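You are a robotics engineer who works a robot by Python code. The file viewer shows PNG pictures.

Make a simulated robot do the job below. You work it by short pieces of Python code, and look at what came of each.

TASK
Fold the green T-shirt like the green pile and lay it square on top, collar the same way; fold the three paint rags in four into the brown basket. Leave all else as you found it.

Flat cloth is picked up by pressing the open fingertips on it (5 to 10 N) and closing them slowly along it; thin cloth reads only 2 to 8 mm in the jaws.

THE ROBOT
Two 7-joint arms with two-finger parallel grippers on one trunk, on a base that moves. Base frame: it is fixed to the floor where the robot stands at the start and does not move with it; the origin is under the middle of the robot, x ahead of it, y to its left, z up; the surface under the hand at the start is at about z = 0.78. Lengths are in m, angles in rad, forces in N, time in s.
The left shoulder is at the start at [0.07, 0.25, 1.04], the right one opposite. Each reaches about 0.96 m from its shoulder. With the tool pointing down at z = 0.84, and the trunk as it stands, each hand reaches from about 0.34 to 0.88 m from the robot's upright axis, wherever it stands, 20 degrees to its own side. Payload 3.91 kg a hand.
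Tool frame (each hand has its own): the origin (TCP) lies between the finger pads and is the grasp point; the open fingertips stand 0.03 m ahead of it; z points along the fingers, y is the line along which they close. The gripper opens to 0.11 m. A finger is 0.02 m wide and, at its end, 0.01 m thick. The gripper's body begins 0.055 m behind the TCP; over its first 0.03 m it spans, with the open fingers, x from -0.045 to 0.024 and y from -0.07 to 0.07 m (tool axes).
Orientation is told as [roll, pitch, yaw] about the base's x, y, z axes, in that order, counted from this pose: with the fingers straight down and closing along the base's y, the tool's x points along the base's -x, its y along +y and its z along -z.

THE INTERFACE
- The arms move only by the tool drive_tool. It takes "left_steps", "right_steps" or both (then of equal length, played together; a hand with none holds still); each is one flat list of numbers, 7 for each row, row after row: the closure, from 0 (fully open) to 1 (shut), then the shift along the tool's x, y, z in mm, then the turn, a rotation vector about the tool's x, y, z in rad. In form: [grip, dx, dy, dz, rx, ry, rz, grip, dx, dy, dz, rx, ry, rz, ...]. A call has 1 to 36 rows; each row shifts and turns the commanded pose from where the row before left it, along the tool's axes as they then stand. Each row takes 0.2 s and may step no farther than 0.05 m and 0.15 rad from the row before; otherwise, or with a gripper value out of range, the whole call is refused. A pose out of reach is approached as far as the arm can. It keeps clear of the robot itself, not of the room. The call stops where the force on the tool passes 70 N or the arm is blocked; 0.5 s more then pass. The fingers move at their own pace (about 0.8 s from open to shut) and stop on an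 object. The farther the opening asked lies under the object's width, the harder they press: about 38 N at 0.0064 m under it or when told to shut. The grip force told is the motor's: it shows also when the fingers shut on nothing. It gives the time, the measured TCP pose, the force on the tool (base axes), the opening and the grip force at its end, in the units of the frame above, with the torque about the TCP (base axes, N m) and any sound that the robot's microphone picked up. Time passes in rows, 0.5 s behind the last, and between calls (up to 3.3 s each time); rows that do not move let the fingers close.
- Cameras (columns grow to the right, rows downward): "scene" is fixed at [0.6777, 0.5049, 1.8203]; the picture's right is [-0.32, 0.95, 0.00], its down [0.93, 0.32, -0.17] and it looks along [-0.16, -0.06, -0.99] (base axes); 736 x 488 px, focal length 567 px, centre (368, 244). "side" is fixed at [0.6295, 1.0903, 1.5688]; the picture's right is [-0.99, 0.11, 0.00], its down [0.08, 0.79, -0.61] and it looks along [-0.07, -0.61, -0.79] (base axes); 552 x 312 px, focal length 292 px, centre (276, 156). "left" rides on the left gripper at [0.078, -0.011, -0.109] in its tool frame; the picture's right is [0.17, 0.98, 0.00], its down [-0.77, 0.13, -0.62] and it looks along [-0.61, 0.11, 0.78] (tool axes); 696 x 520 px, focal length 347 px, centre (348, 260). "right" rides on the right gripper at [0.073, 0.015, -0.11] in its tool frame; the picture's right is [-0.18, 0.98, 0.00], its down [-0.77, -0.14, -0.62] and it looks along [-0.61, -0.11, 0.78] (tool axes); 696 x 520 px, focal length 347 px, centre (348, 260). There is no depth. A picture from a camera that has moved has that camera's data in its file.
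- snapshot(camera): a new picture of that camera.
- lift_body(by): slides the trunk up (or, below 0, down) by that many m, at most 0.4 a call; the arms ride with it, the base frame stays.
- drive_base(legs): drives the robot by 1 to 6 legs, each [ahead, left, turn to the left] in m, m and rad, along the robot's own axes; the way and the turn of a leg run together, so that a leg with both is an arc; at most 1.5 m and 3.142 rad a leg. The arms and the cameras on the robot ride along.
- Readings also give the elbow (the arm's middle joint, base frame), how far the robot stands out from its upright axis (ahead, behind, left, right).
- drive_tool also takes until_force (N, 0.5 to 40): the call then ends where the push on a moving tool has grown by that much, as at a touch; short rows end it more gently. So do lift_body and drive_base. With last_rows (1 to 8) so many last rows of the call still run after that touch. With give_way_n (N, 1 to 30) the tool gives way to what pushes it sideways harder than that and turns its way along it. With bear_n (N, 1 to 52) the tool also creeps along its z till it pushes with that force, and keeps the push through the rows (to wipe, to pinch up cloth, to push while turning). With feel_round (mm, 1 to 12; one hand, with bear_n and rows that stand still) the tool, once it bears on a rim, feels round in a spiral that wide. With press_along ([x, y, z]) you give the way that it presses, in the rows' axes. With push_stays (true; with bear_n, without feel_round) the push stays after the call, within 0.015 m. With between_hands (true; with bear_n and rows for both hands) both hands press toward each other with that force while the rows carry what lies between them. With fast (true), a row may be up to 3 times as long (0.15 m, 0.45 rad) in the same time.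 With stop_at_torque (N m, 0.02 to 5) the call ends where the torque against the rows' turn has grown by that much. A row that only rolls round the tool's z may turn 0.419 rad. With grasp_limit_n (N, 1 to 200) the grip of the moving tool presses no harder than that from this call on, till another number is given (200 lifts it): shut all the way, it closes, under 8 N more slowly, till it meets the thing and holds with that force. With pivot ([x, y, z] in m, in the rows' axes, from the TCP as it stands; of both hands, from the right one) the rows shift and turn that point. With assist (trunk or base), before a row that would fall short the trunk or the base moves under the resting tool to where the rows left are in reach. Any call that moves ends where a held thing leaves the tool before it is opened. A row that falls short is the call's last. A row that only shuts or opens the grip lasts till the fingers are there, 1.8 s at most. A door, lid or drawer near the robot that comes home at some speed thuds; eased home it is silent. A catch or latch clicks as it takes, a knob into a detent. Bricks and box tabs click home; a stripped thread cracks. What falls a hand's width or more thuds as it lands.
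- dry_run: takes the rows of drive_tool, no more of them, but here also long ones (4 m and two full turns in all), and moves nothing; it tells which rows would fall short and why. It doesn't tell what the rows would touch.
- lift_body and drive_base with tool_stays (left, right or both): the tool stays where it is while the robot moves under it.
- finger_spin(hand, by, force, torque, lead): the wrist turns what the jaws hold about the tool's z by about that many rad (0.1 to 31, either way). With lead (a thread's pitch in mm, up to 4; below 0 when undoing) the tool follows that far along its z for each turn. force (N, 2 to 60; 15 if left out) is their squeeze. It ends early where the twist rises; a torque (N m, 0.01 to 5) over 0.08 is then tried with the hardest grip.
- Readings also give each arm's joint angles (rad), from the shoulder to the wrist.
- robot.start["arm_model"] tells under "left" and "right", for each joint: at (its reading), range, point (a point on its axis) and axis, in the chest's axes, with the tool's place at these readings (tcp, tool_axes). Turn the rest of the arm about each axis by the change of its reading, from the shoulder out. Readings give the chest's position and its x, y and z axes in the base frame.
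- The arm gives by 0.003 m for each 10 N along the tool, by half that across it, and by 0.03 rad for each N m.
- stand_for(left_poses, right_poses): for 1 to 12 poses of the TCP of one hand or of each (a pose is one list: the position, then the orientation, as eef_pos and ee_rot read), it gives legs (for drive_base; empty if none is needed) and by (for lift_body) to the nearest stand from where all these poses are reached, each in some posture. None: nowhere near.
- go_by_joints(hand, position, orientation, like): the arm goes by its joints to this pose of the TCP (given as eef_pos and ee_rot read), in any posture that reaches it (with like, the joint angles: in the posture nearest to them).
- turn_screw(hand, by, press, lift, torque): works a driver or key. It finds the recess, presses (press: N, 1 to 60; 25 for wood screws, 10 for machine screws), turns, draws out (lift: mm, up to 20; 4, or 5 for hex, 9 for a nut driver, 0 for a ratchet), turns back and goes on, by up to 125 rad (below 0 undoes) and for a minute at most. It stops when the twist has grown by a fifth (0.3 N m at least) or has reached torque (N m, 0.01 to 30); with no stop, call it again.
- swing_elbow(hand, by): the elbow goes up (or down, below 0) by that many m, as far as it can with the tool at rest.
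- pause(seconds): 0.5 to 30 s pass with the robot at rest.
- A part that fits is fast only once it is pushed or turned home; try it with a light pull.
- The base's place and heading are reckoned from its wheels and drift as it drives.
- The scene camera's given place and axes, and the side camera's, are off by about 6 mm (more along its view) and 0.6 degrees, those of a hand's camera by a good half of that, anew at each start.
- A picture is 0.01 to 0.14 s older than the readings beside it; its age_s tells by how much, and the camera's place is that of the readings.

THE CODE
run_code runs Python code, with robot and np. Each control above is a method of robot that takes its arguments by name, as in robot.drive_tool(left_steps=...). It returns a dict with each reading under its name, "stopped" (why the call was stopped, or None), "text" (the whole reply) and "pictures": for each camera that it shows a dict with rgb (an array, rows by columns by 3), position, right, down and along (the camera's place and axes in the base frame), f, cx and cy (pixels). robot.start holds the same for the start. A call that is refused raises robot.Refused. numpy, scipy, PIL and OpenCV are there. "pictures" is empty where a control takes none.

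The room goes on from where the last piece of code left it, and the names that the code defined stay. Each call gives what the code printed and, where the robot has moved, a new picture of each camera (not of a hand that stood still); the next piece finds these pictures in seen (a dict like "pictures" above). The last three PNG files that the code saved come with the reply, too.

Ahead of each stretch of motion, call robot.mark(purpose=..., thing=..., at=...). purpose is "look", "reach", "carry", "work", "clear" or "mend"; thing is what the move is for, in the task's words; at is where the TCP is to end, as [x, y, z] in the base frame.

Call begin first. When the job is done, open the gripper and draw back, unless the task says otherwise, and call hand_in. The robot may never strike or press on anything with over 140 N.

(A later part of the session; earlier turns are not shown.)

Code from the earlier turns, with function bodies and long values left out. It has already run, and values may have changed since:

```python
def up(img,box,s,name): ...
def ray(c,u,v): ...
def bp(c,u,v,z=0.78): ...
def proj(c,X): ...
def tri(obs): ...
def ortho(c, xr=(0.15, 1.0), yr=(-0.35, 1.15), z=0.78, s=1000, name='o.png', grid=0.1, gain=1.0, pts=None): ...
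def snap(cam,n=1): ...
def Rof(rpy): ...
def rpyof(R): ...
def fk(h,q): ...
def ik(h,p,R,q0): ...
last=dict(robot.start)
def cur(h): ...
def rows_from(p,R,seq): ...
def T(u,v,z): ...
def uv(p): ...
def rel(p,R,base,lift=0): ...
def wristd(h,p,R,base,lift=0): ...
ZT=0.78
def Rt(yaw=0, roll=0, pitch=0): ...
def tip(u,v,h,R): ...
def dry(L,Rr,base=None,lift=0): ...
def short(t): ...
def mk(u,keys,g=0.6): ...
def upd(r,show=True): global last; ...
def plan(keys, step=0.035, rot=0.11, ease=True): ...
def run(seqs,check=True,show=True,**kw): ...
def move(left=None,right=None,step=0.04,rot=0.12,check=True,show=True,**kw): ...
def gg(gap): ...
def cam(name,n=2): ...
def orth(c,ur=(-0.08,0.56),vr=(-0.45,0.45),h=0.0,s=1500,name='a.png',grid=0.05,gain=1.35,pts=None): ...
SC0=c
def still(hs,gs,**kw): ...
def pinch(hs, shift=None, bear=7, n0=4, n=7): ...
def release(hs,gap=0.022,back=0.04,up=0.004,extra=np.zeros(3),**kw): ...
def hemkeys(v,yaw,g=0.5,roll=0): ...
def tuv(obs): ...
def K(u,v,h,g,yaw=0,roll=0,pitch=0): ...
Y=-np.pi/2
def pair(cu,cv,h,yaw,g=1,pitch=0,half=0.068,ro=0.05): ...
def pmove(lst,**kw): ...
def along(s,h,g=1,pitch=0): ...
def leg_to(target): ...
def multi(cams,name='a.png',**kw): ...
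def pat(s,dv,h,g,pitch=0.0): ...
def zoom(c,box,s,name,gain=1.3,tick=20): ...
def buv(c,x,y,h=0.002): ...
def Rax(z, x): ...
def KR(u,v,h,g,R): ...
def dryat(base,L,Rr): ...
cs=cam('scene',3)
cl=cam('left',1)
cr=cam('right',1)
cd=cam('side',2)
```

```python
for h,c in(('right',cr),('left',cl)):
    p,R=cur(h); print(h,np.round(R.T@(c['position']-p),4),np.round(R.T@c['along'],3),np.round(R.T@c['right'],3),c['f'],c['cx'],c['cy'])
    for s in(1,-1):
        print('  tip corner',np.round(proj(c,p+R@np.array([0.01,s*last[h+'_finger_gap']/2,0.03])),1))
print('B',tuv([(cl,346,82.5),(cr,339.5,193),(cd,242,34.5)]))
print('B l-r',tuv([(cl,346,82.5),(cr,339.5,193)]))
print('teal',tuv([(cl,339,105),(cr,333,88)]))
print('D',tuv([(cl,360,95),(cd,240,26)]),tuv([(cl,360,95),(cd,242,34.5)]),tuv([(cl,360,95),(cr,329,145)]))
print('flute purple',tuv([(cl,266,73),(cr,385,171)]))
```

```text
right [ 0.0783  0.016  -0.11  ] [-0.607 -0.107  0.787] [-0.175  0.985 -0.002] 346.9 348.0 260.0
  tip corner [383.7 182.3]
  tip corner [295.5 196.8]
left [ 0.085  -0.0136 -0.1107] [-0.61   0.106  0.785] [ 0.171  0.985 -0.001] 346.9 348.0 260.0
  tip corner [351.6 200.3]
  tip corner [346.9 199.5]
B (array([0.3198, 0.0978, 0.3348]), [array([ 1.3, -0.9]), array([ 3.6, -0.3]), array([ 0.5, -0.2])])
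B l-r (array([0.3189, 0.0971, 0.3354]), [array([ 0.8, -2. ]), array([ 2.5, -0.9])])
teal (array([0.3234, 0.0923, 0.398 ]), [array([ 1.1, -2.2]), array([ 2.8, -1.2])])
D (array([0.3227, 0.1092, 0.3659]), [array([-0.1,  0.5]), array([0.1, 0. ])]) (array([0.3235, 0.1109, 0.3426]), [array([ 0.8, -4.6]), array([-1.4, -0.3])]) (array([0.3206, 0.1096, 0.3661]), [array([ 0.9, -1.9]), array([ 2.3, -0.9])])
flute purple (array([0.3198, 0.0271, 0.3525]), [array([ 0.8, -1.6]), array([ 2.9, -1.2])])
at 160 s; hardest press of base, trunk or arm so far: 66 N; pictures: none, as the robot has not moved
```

```python
def elb(): print('  elbows',last['left_elbow'],last['right_elbow'],np.round(last['right_joint angles'],2))
pr,Rq=cur('right'); g=gg(0.04)
RD=Rax((0.3,0.92,0.22),(0,0,1))
robot.mark(purpose='reach',thing='pink paint rag',at=list(KR(0.335,0.11,0.345,g,RD)[0]))
L=[K(0.335,0.10,0.549,1,0.5),K(0.335,0.10,0.549,1,2.27)]
Rr=[KR(0.287,-0.015,0.328,g,RD),KR(0.287,-0.02,0.326,g,RD)]
r=move(left=L,right=Rr,step=0.02,rot=0.11); elb()
```

```text
t 165.8 stopped None base [0.001, 0.3034, -0.006]
  left tcp [0.6634 0.2998 1.3606] tip uvh [0.3335 0.1013] 0.5506 rpy [0.0, 0.0, 2.17] F [2.3, 0.3, -0.2] gap 0.0022 gf 38.0
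  right tcp [0.5921 0.1577 1.1006] tip uvh [ 0.2858 -0.0194] 0.3273 rpy [-3.136, 1.344, 1.157] F [-0.1, 0.4, -0.3] gap 0.0397 gf 0.1
  TEXT: ["left joints allow a turn about the tool's z of: [5.76, -0.175]", "right joints allow a turn about the tool's z of: [5.934, -2.094]", 'hardest press of base, trunk or arm so far: 66 N', 'stops so far: 1']
  elbows [0.3861, 0.505, 1.4042] [0.274, -0.2889, 1.1051] [ 1.32  1.07 -1.52  1.98  0.78  0.41 -2.52]
at 166 s; hardest press of base, trunk or arm so far: 66 N; pictures: scene, right, left, side
```

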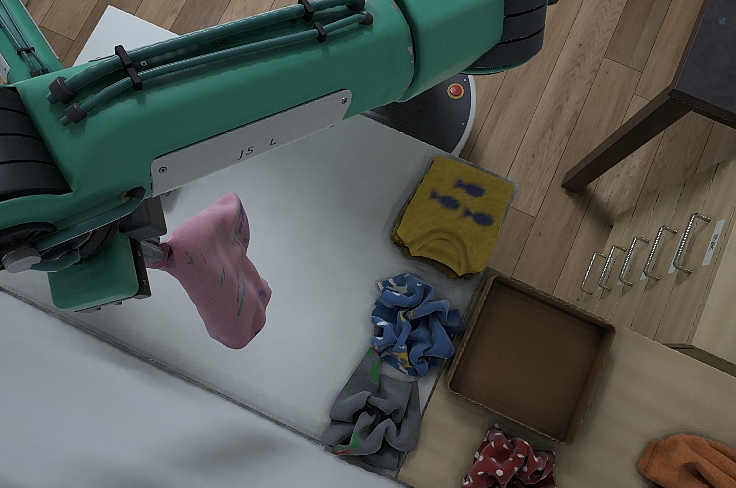

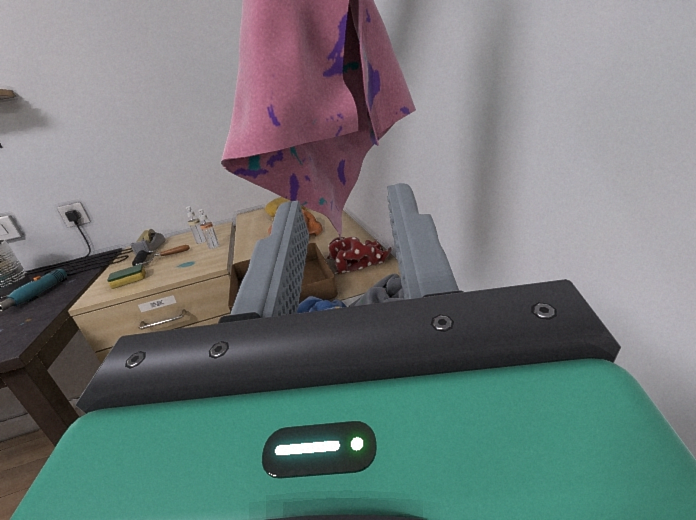

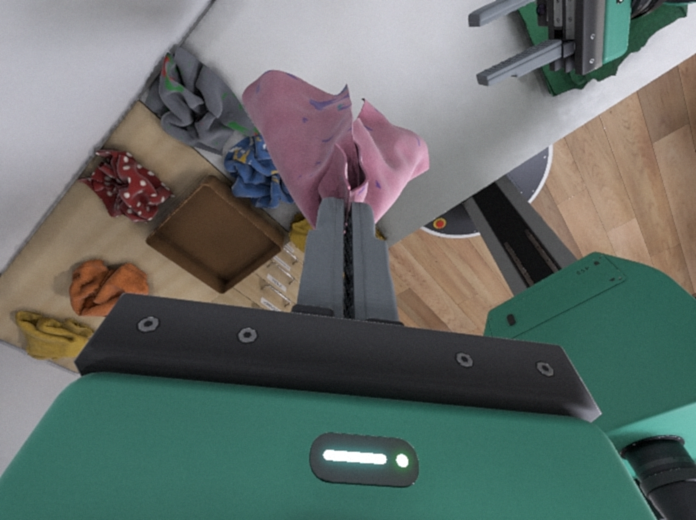

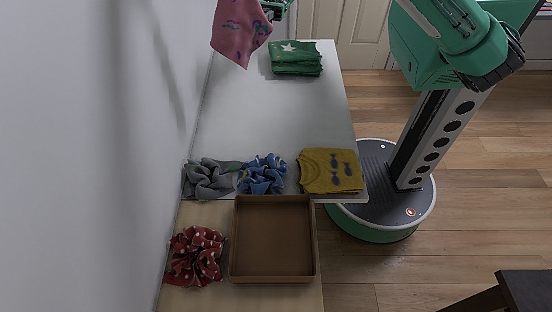

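```python
cl=cam('left',1); cr=cam('right',1); cd=cam('side',2)
zoom(cl,(220,30,450,230),4,'a.png',gain=1.1)
zoom(cr,(230,0,520,260),3.5,'b.png',gain=1.3)
zoom(cd,(195,0,285,75),9,'c.png',gain=1.6,tick=10)
```

```text
at 168 s; hardest press of base, trunk or arm so far: 66 N; pictures: a.png, b.png, c.png
```

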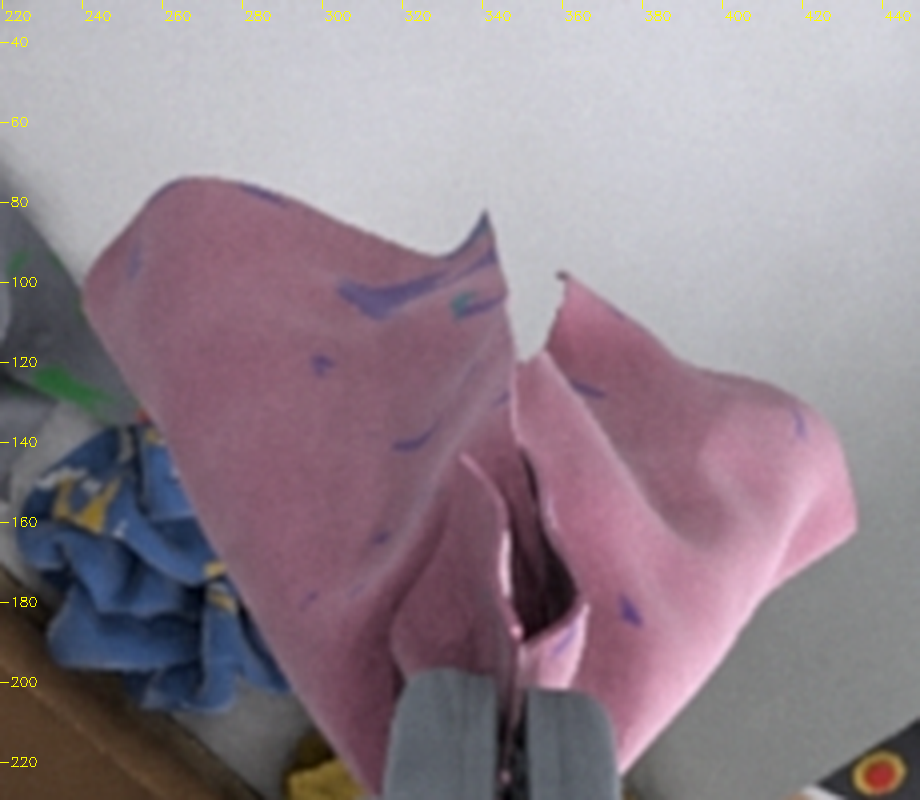

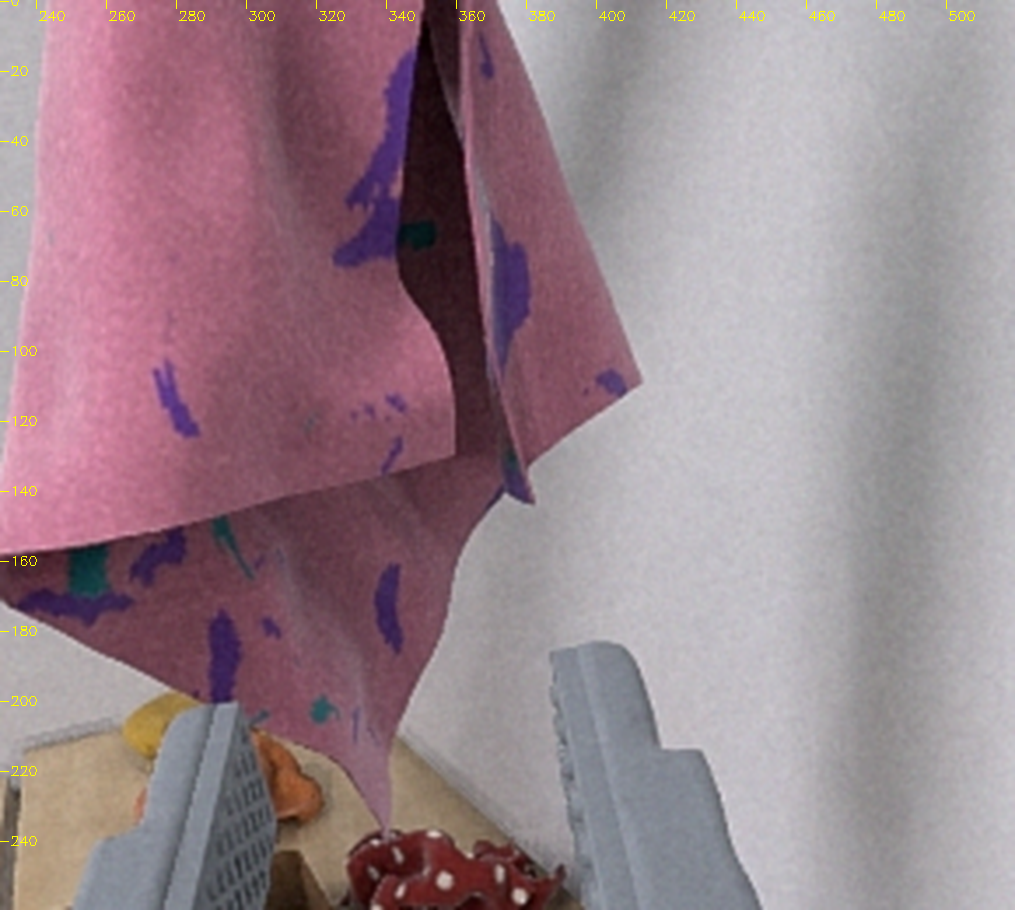

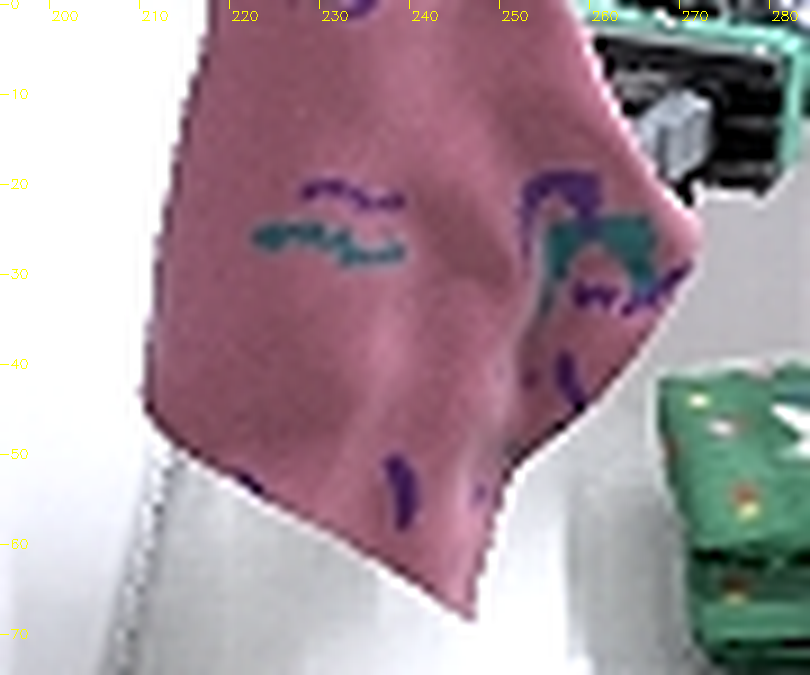

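```python
print('B',tuv([(cl,341,82),(cr,382,143.5)]))
print('B bend',tuv([(cl,330,93.5),(cr,374,139)]))
print('teal',tuv([(cl,335,105),(cr,366,58)]))
print('D',tuv([(cl,359.5,97.5),(cr,359.5,129.5)]))
print('flute purple',tuv([(cl,261,75.5),(cr,405,109)]))
print('D mark',tuv([(cl,419,135),(cr,279,114)]))
print('C',tuv([(cr,340,237),(cd,247,68)]))
```

```text
B (array([0.35  , 0.0954, 0.3355]), [array([0.4, 1.2]), array([1.3, 0. ])])
B bend (array([0.3493, 0.1094, 0.3384]), [array([0.5, 1.7]), array([1.8, 0. ])])
teal (array([0.3486, 0.1018, 0.3954]), [array([0.5, 1.4]), array([1.5, 0. ])])
D (array([0.3315, 0.0889, 0.3496]), [array([0.3, 1. ]), array([1.2, 0. ])])
flute purple (array([0.3981, 0.1444, 0.3537]), [array([2.1, 5.8]), array([ 5.2, -0.3])])
D mark (array([0.2747, 0.0647, 0.3699]), [array([0.8, 1.5]), array([2.5, 0.5])])
C (array([0.3108, 0.1422, 0.2519]), [array([ 0., -0.]), array([0., 0.])])
at 168 s; hardest press of base, trunk or arm so far: 66 N; pictures: none, as the robot has not moved
```

```python
zd=np.array([0.085,0.976,0.2]); RD=Rax(zd,(0,0,1)); Pd=np.array([0.354,0.119,0.348]); g=gg(0.023)
robot.mark(purpose='reach',thing='pink paint rag',at=list(KR(*Pd,g,RD)[0]))
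r=move(right=[KR(*(Pd-0.095*zd),g,RD),KR(*(Pd-0.04*zd),g,RD)],step=0.022); elb()
cl=cam('left',1); cr=cam('right',1)
zoom(cl,(280,0,480,180),4.5,'a.png',gain=1.1)
zoom(cr,(250,60,450,260),4.5,'b.png',gain=1.3)
```

```text
t 169.7 stopped None base [0.001, 0.3034, -0.006]
  left tcp [0.6636 0.2993 1.3604] tip uvh [0.3337 0.1008] 0.5504 rpy [0.0, -0.002, 2.168] F [2.0, 0.2, -0.4] gap 0.0022 gf 37.9
  right tcp [0.6725 0.2483 1.1134] tip uvh [0.3502 0.0802] 0.3394 rpy [3.136, 1.368, 1.379] F [-0.6, 0.3, -0.4] gap 0.0226 gf 0.0
  TEXT: ["right joints allow a turn about the tool's z of: [5.585, -1.92]", 'hardest press of base, trunk or arm so far: 66 N', 'stops so far: 1']
  elbows [0.3859, 0.504, 1.403] [0.3819, -0.199, 1.1392] [ 1.52  0.72 -1.7   1.59  0.57  0.63 -2.17]
at 170 s; hardest press of base, trunk or arm so far: 66 N; pictures: scene, right, side, a.png, b.png
```

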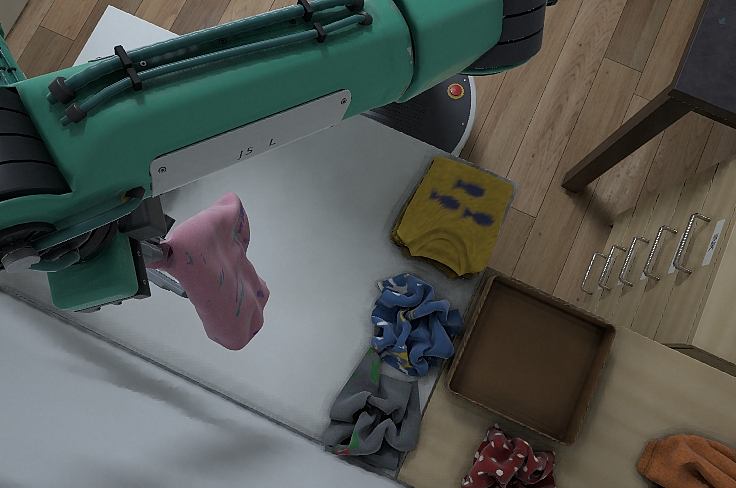

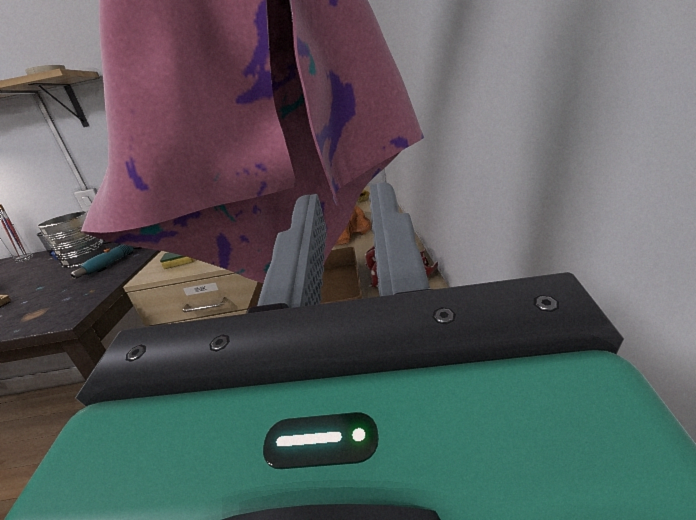

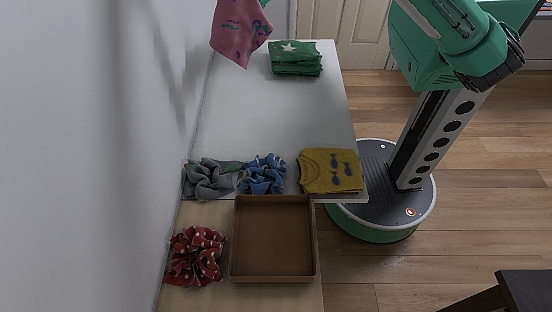

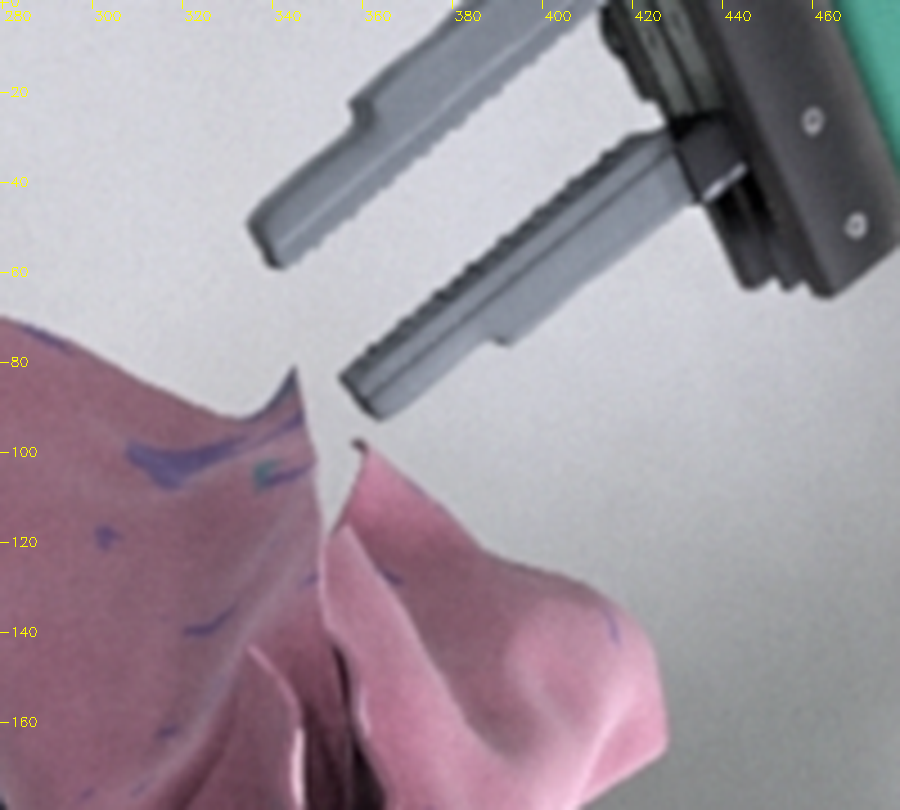

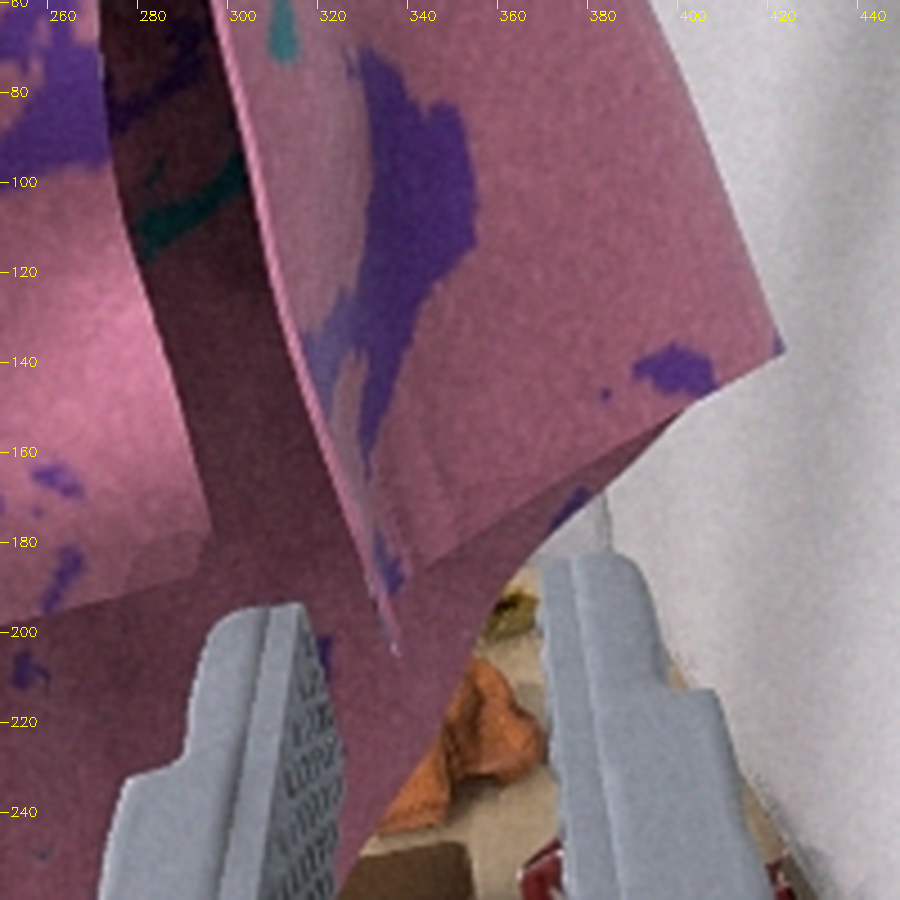

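```python
k=KR(0.3525,0.120,0.351,g,RD)
move(right=[k],step=0.014,show=False)
zoom(cam('right',1),(250,60,450,280),4,'b.png',gain=1.3)
r=still(['right'],[0.9,1,1]); elb()
```

```text
t 178.2 stopped None base [0.001, 0.3034, -0.006]
  left tcp [0.6637 0.2996 1.3603] tip uvh [0.3338 0.1011] 0.5503 rpy [0.0, -0.002, 2.168] F [1.8, 0.1, -0.5] gap 0.0022 gf 38.0
  right tcp [0.6781 0.2882 1.1251] tip uvh [0.3519 0.1205] 0.3511 rpy [-3.135, 1.37, 1.39] F [0.2, 0.0, -0.7] gap 0.0022 gf 7.2
  TEXT: ["right joints allow a turn about the tool's z of: [5.585, -1.92]", 'hardest press of base, trunk or arm so far: 66 N', 'stops so far: 1']
  elbows [0.3849, 0.5029, 1.4019] [0.4019, -0.1741, 1.142] [ 1.54  0.64 -1.69  1.57  0.6   0.57 -2.19]
at 178 s; hardest press of base, trunk or arm so far: 66 N; pictures: scene, right, side, b.png
```

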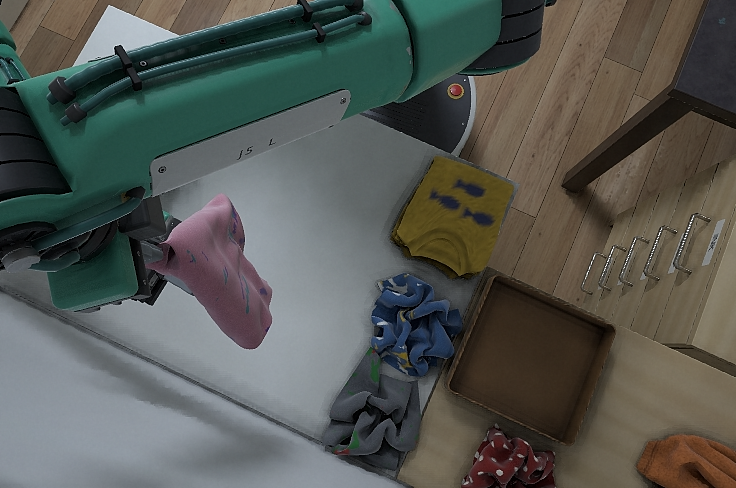

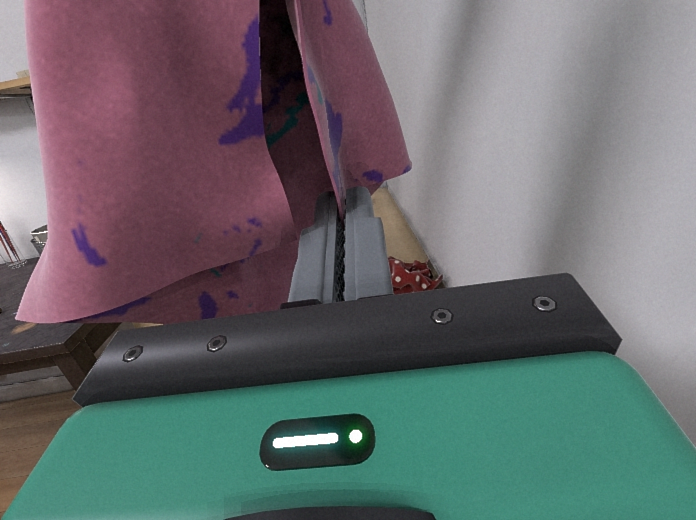

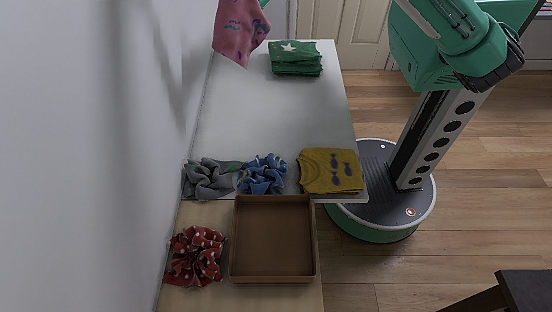

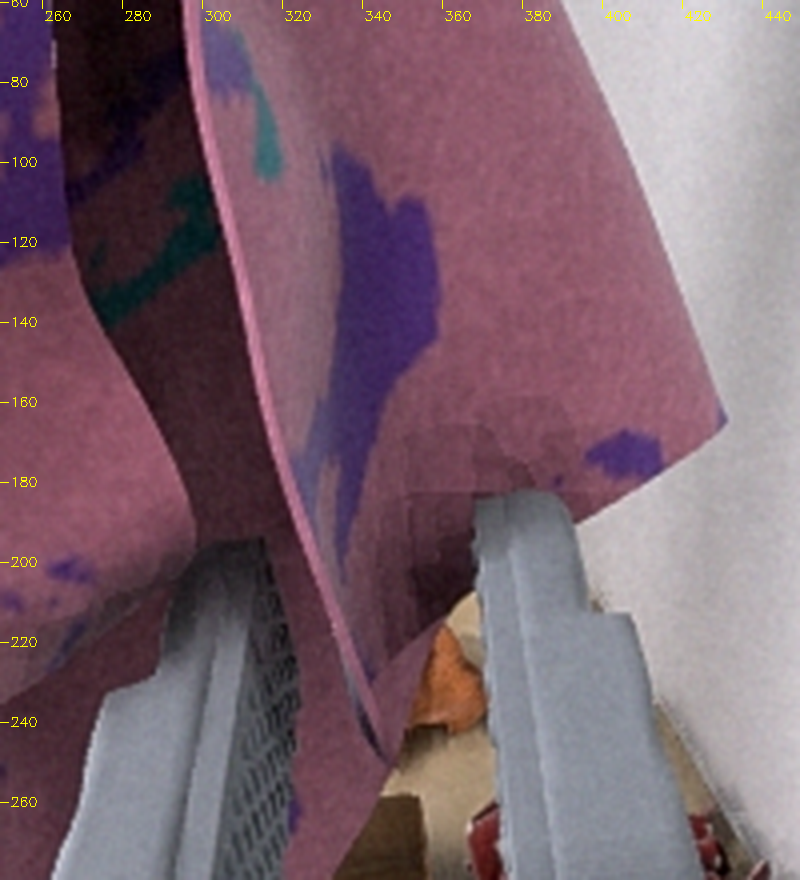

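```python
robot.mark(purpose='work',thing='pink paint rag',at=list(K(0.2,-0.026,0.30,1,Y,0.25)[0]))
L=[K(0.325,0.125,0.51,1,1.4),K(0.28,0.155,0.41,1,0.2,-0.08),K(0.2,0.166,0.31,1,-0.78,-0.15)]
Rr=[K(0.34,0.045,0.35,1,Y,1.45),K(0.29,-0.01,0.33,1,Y,0.85),K(0.2,-0.026,0.30,1,Y,0.25)]
r=move(left=L,right=Rr,step=0.025,rot=0.11); elb()
```

```text
t 185.5 stopped None base [0.001, 0.3035, -0.006]
  left tcp [0.538  0.3808 1.1192] tip uvh [0.2008 0.1649] 0.3095 rpy [-0.108, -0.108, -0.869] F [0.1, 0.5, 0.1] gap 0.0019 gf 38.3
  right tcp [0.5178 0.1795 1.1093] tip uvh [ 0.2005 -0.0255] 0.3002 rpy [0.0, 0.248, -1.668] F [0.3, 0.0, -0.5] gap 0.0022 gf 7.6
  TEXT: ["left joints allow a turn about the tool's z of: [3.316, -3.142]", "right joints allow a turn about the tool's z of: [3.84, -2.618]", 'hardest press of base, trunk or arm so far: 66 N', 'stops so far: 1']
  elbows [0.404, 0.7529, 1.2608] [0.2969, -0.143, 1.4219] [ 2.48  0.54 -2.34  1.95 -0.76  0.97 -0.58]
at 186 s; hardest press of base, trunk or arm so far: 66 N; pictures: scene, right, left, side
```

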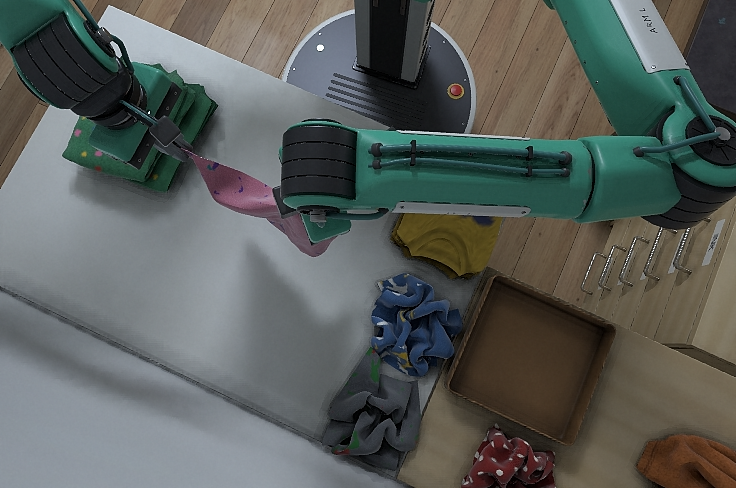

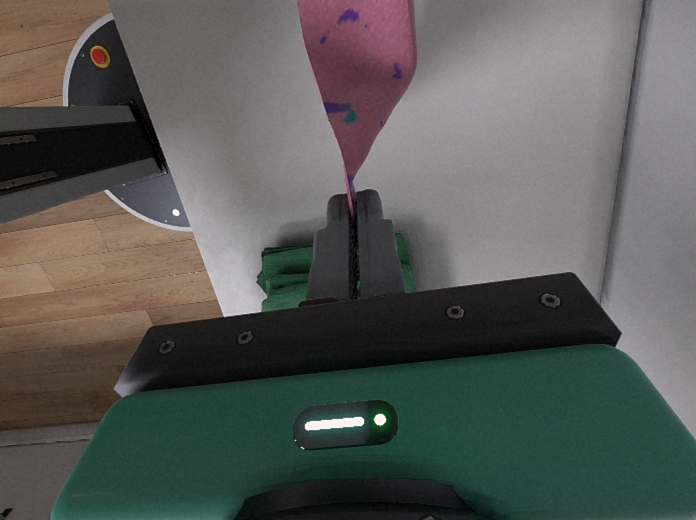

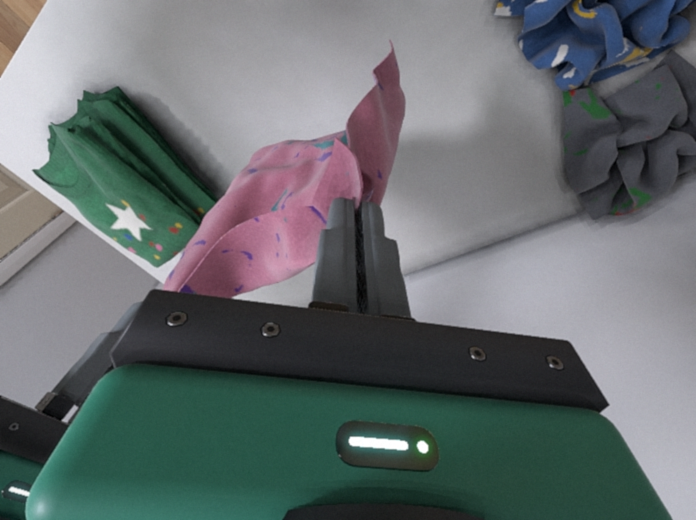

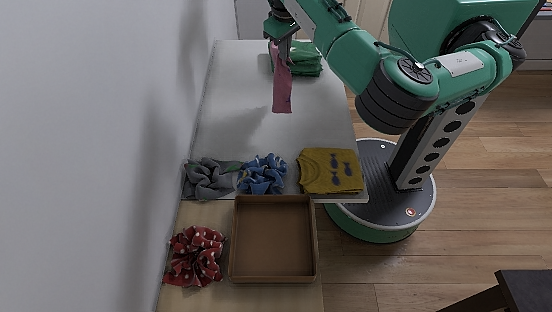

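```python
cl=cam('left',1); cr=cam('right',1); cd=cam('side',2); cs=cam('scene',2)
zoom(cl,(140,20,440,320),3.5,'a.png',gain=1.1)
zoom(cs,(150,110,370,270),5,'b.png',gain=1.6)
zoom(cd,(245,20,325,125),9,'c.png',gain=1.6,tick=10)
```

```text
at 188 s; hardest press of base, trunk or arm so far: 66 N; pictures: a.png, b.png, c.png
```

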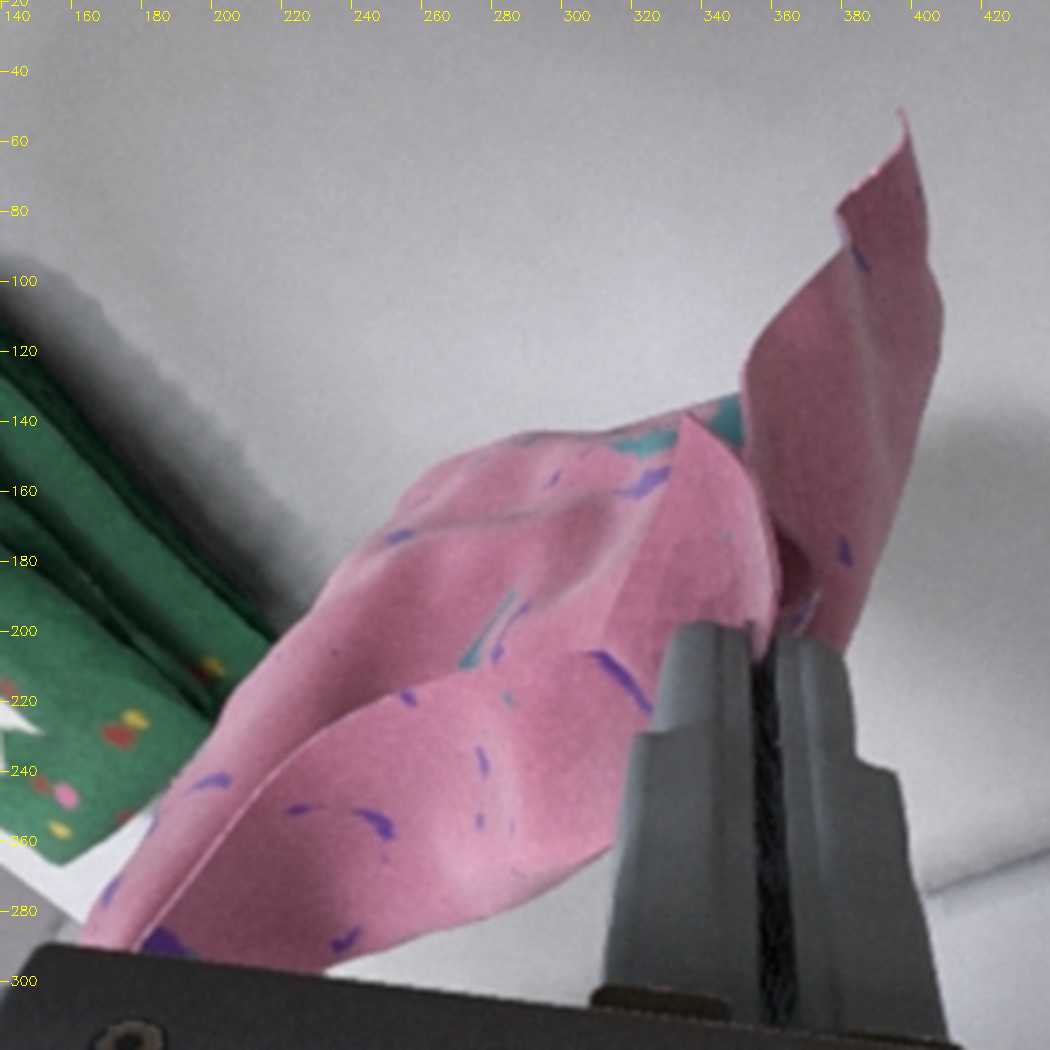

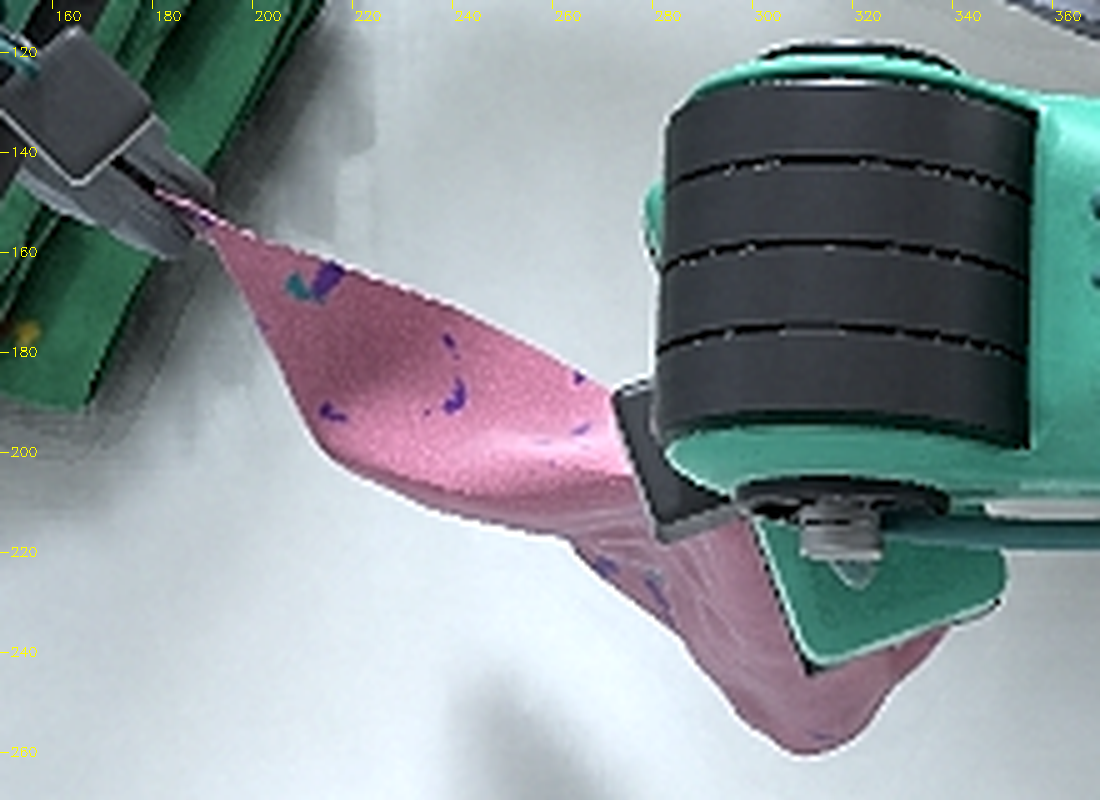

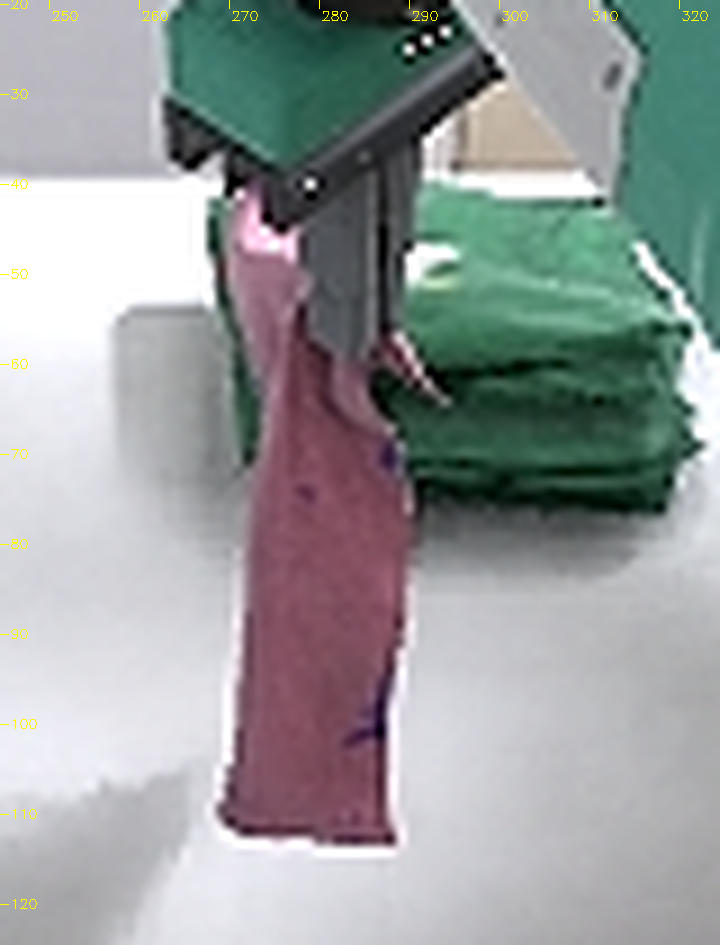

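```python
print('D',tuv([(cl,397,50),(cd,288.5,113)]))
robot.mark(purpose='work',thing='pink paint rag',at=list(K(0.375,-0.028,0.11,1,Y,0.2)[0]))
pa=[(0.205,0.245,0),(0.238,0.208,0.1),(0.305,0.162,0.15),(0.378,0.112,0.15)]
L=[K(u,0.169,h-0.008,1,-0.78,-0.12,p) for u,h,p in pa]
Rr=[K(u,-0.028,h,1,Y,0.18,p) for u,h,p in pa]
r=move(left=L,right=Rr,step=0.022); elb()
cl=cam('left',1); cr=cam('right',1); cd=cam('side',2); cs=cam('scene',2)
multi([cs,cd],name='a.png',ur=(0.12,0.48),vr=(-0.12,0.28),h=0.002,s=2000,grid=0.025)
```

```text
D (array([0.1835, 0.1917, 0.112 ]), [array([-0.4, -1.8]), array([-0.4, -0.1])])
t 191.2 stopped None base [0.001, 0.3034, -0.006]
  left tcp [0.7189 0.3652 0.9139] tip uvh [0.3779 0.1683] 0.1044 rpy [-0.189, 0.022, -0.876] F [0.1, 0.2, 0.0] gap 0.0019 gf 38.1
  right tcp [0.6988 0.1613 0.9217] tip uvh [ 0.378  -0.0277] 0.1125 rpy [-0.152, 0.178, -1.695] F [-0.1, 0.2, -0.3] gap 0.0022 gf 7.6
  TEXT: ["left joints allow a turn about the tool's z of: [2.793, -3.142]", "right joints allow a turn about the tool's z of: [4.014, -2.269]", 'hardest press of base, trunk or arm so far: 66 N', 'stops so far: 1']
  elbows [0.4669, 0.6278, 1.146] [0.439, -0.085, 1.235] [ 1.81  0.39 -2.15  1.23 -0.93  1.19 -0.85]
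at 191 s; hardest press of base, trunk or arm so far: 66 N; pictures: scene, right, left, side, a.png
```

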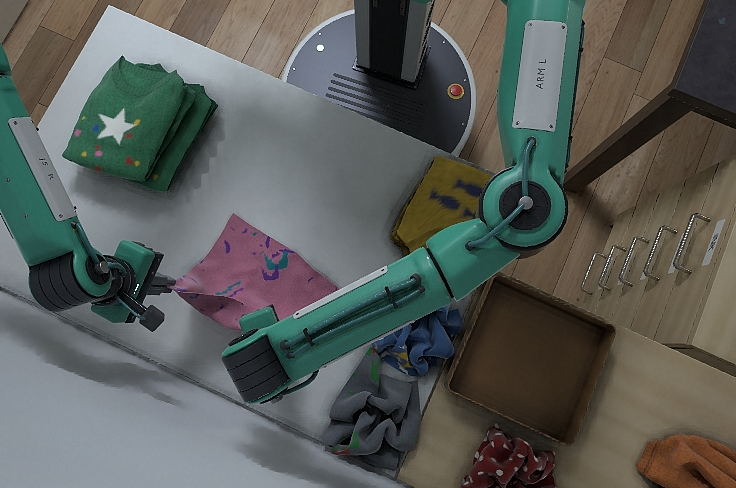

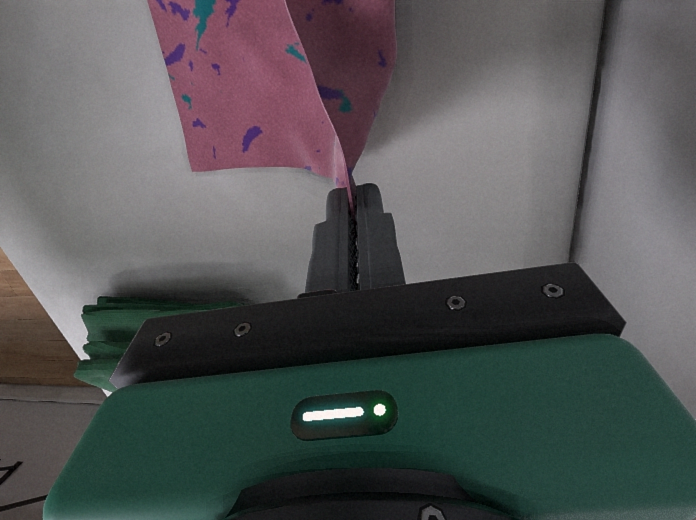

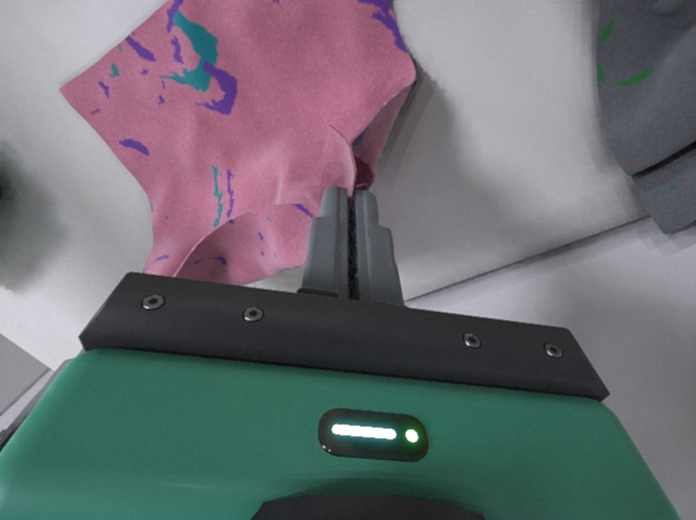

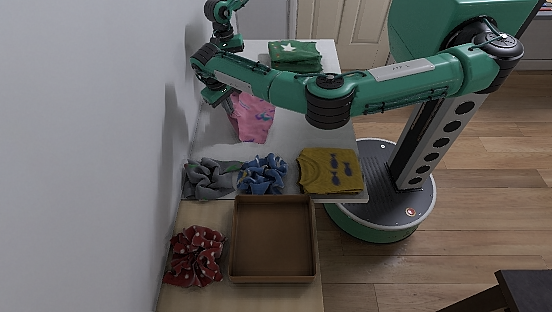

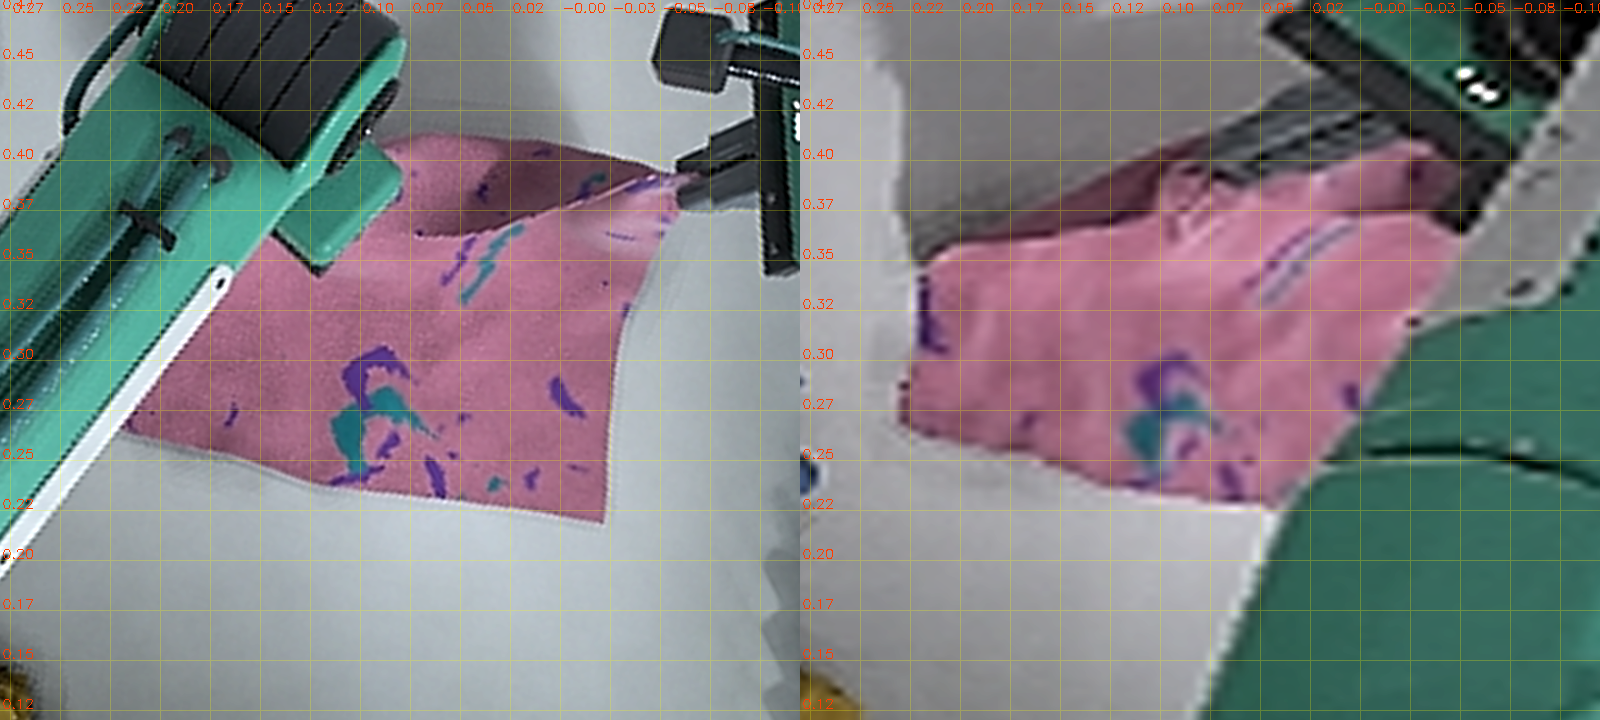

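```python
L=[K(0.358,0.176,0.094,1,-0.82,-0.1,0.0),K(0.322,0.185,0.06,1,-0.88,-0.06,-0.05),K(0.298,0.189,0.026,1,-0.92,-0.03,-0.05),K(0.291,0.19,0.011,1,-0.93,0,-0.05)]
Rr=[K(0.335,-0.025,0.10,1,Y-0.04,0.15,-0.1),K(0.287,-0.02,0.065,1,Y-0.1,0.1,-0.35),K(0.253,-0.017,0.028,1,Y-0.14,0.05,-0.55),K(0.244,-0.016,0.014,1,Y-0.15,0.05,-0.6)]
robot.mark(purpose='work',thing='pink paint rag',at=list(Rr[-1][0]))
r=move(left=L,right=Rr,step=0.018); elb()
cl=cam('left',1); cr=cam('right',1); cd=cam('side',2); cs=cam('scene',2)
multi([cs,cl,cr],name='a.png',ur=(0.14,0.46),vr=(-0.07,0.27),h=0.003,s=1900,grid=0.025)
```

```text
t 194.8 stopped None base [0.001, 0.3034, -0.006]
  left tcp [0.6282 0.3925 0.8209] tip uvh [0.2907 0.1901] 0.0109 rpy [0.038, -0.026, -1.03] F [0.4, 0.3, 0.4] gap 0.0019 gf 37.4
  right tcp [0.5465 0.1914 0.8177] tip uvh [ 0.2449 -0.0167] 0.013 rpy [0.593, 0.124, -1.768] F [0.0, 0.1, 0.3] gap 0.0022 gf 7.4
  TEXT: ["left joints allow a turn about the tool's z of: [2.967, -2.967]", "right joints allow a turn about the tool's z of: [3.142, -3.84]", 'hardest press of base, trunk or arm so far: 66 N', 'stops so far: 1']
  elbows [0.445, 0.7009, 1.129] [0.4319, -0.1199, 1.175] [ 1.65  0.48 -2.2   2.07 -2.48  1.16  0.61]
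at 195 s; hardest press of base, trunk or arm so far: 66 N; pictures: scene, right, left, side, a.png
```

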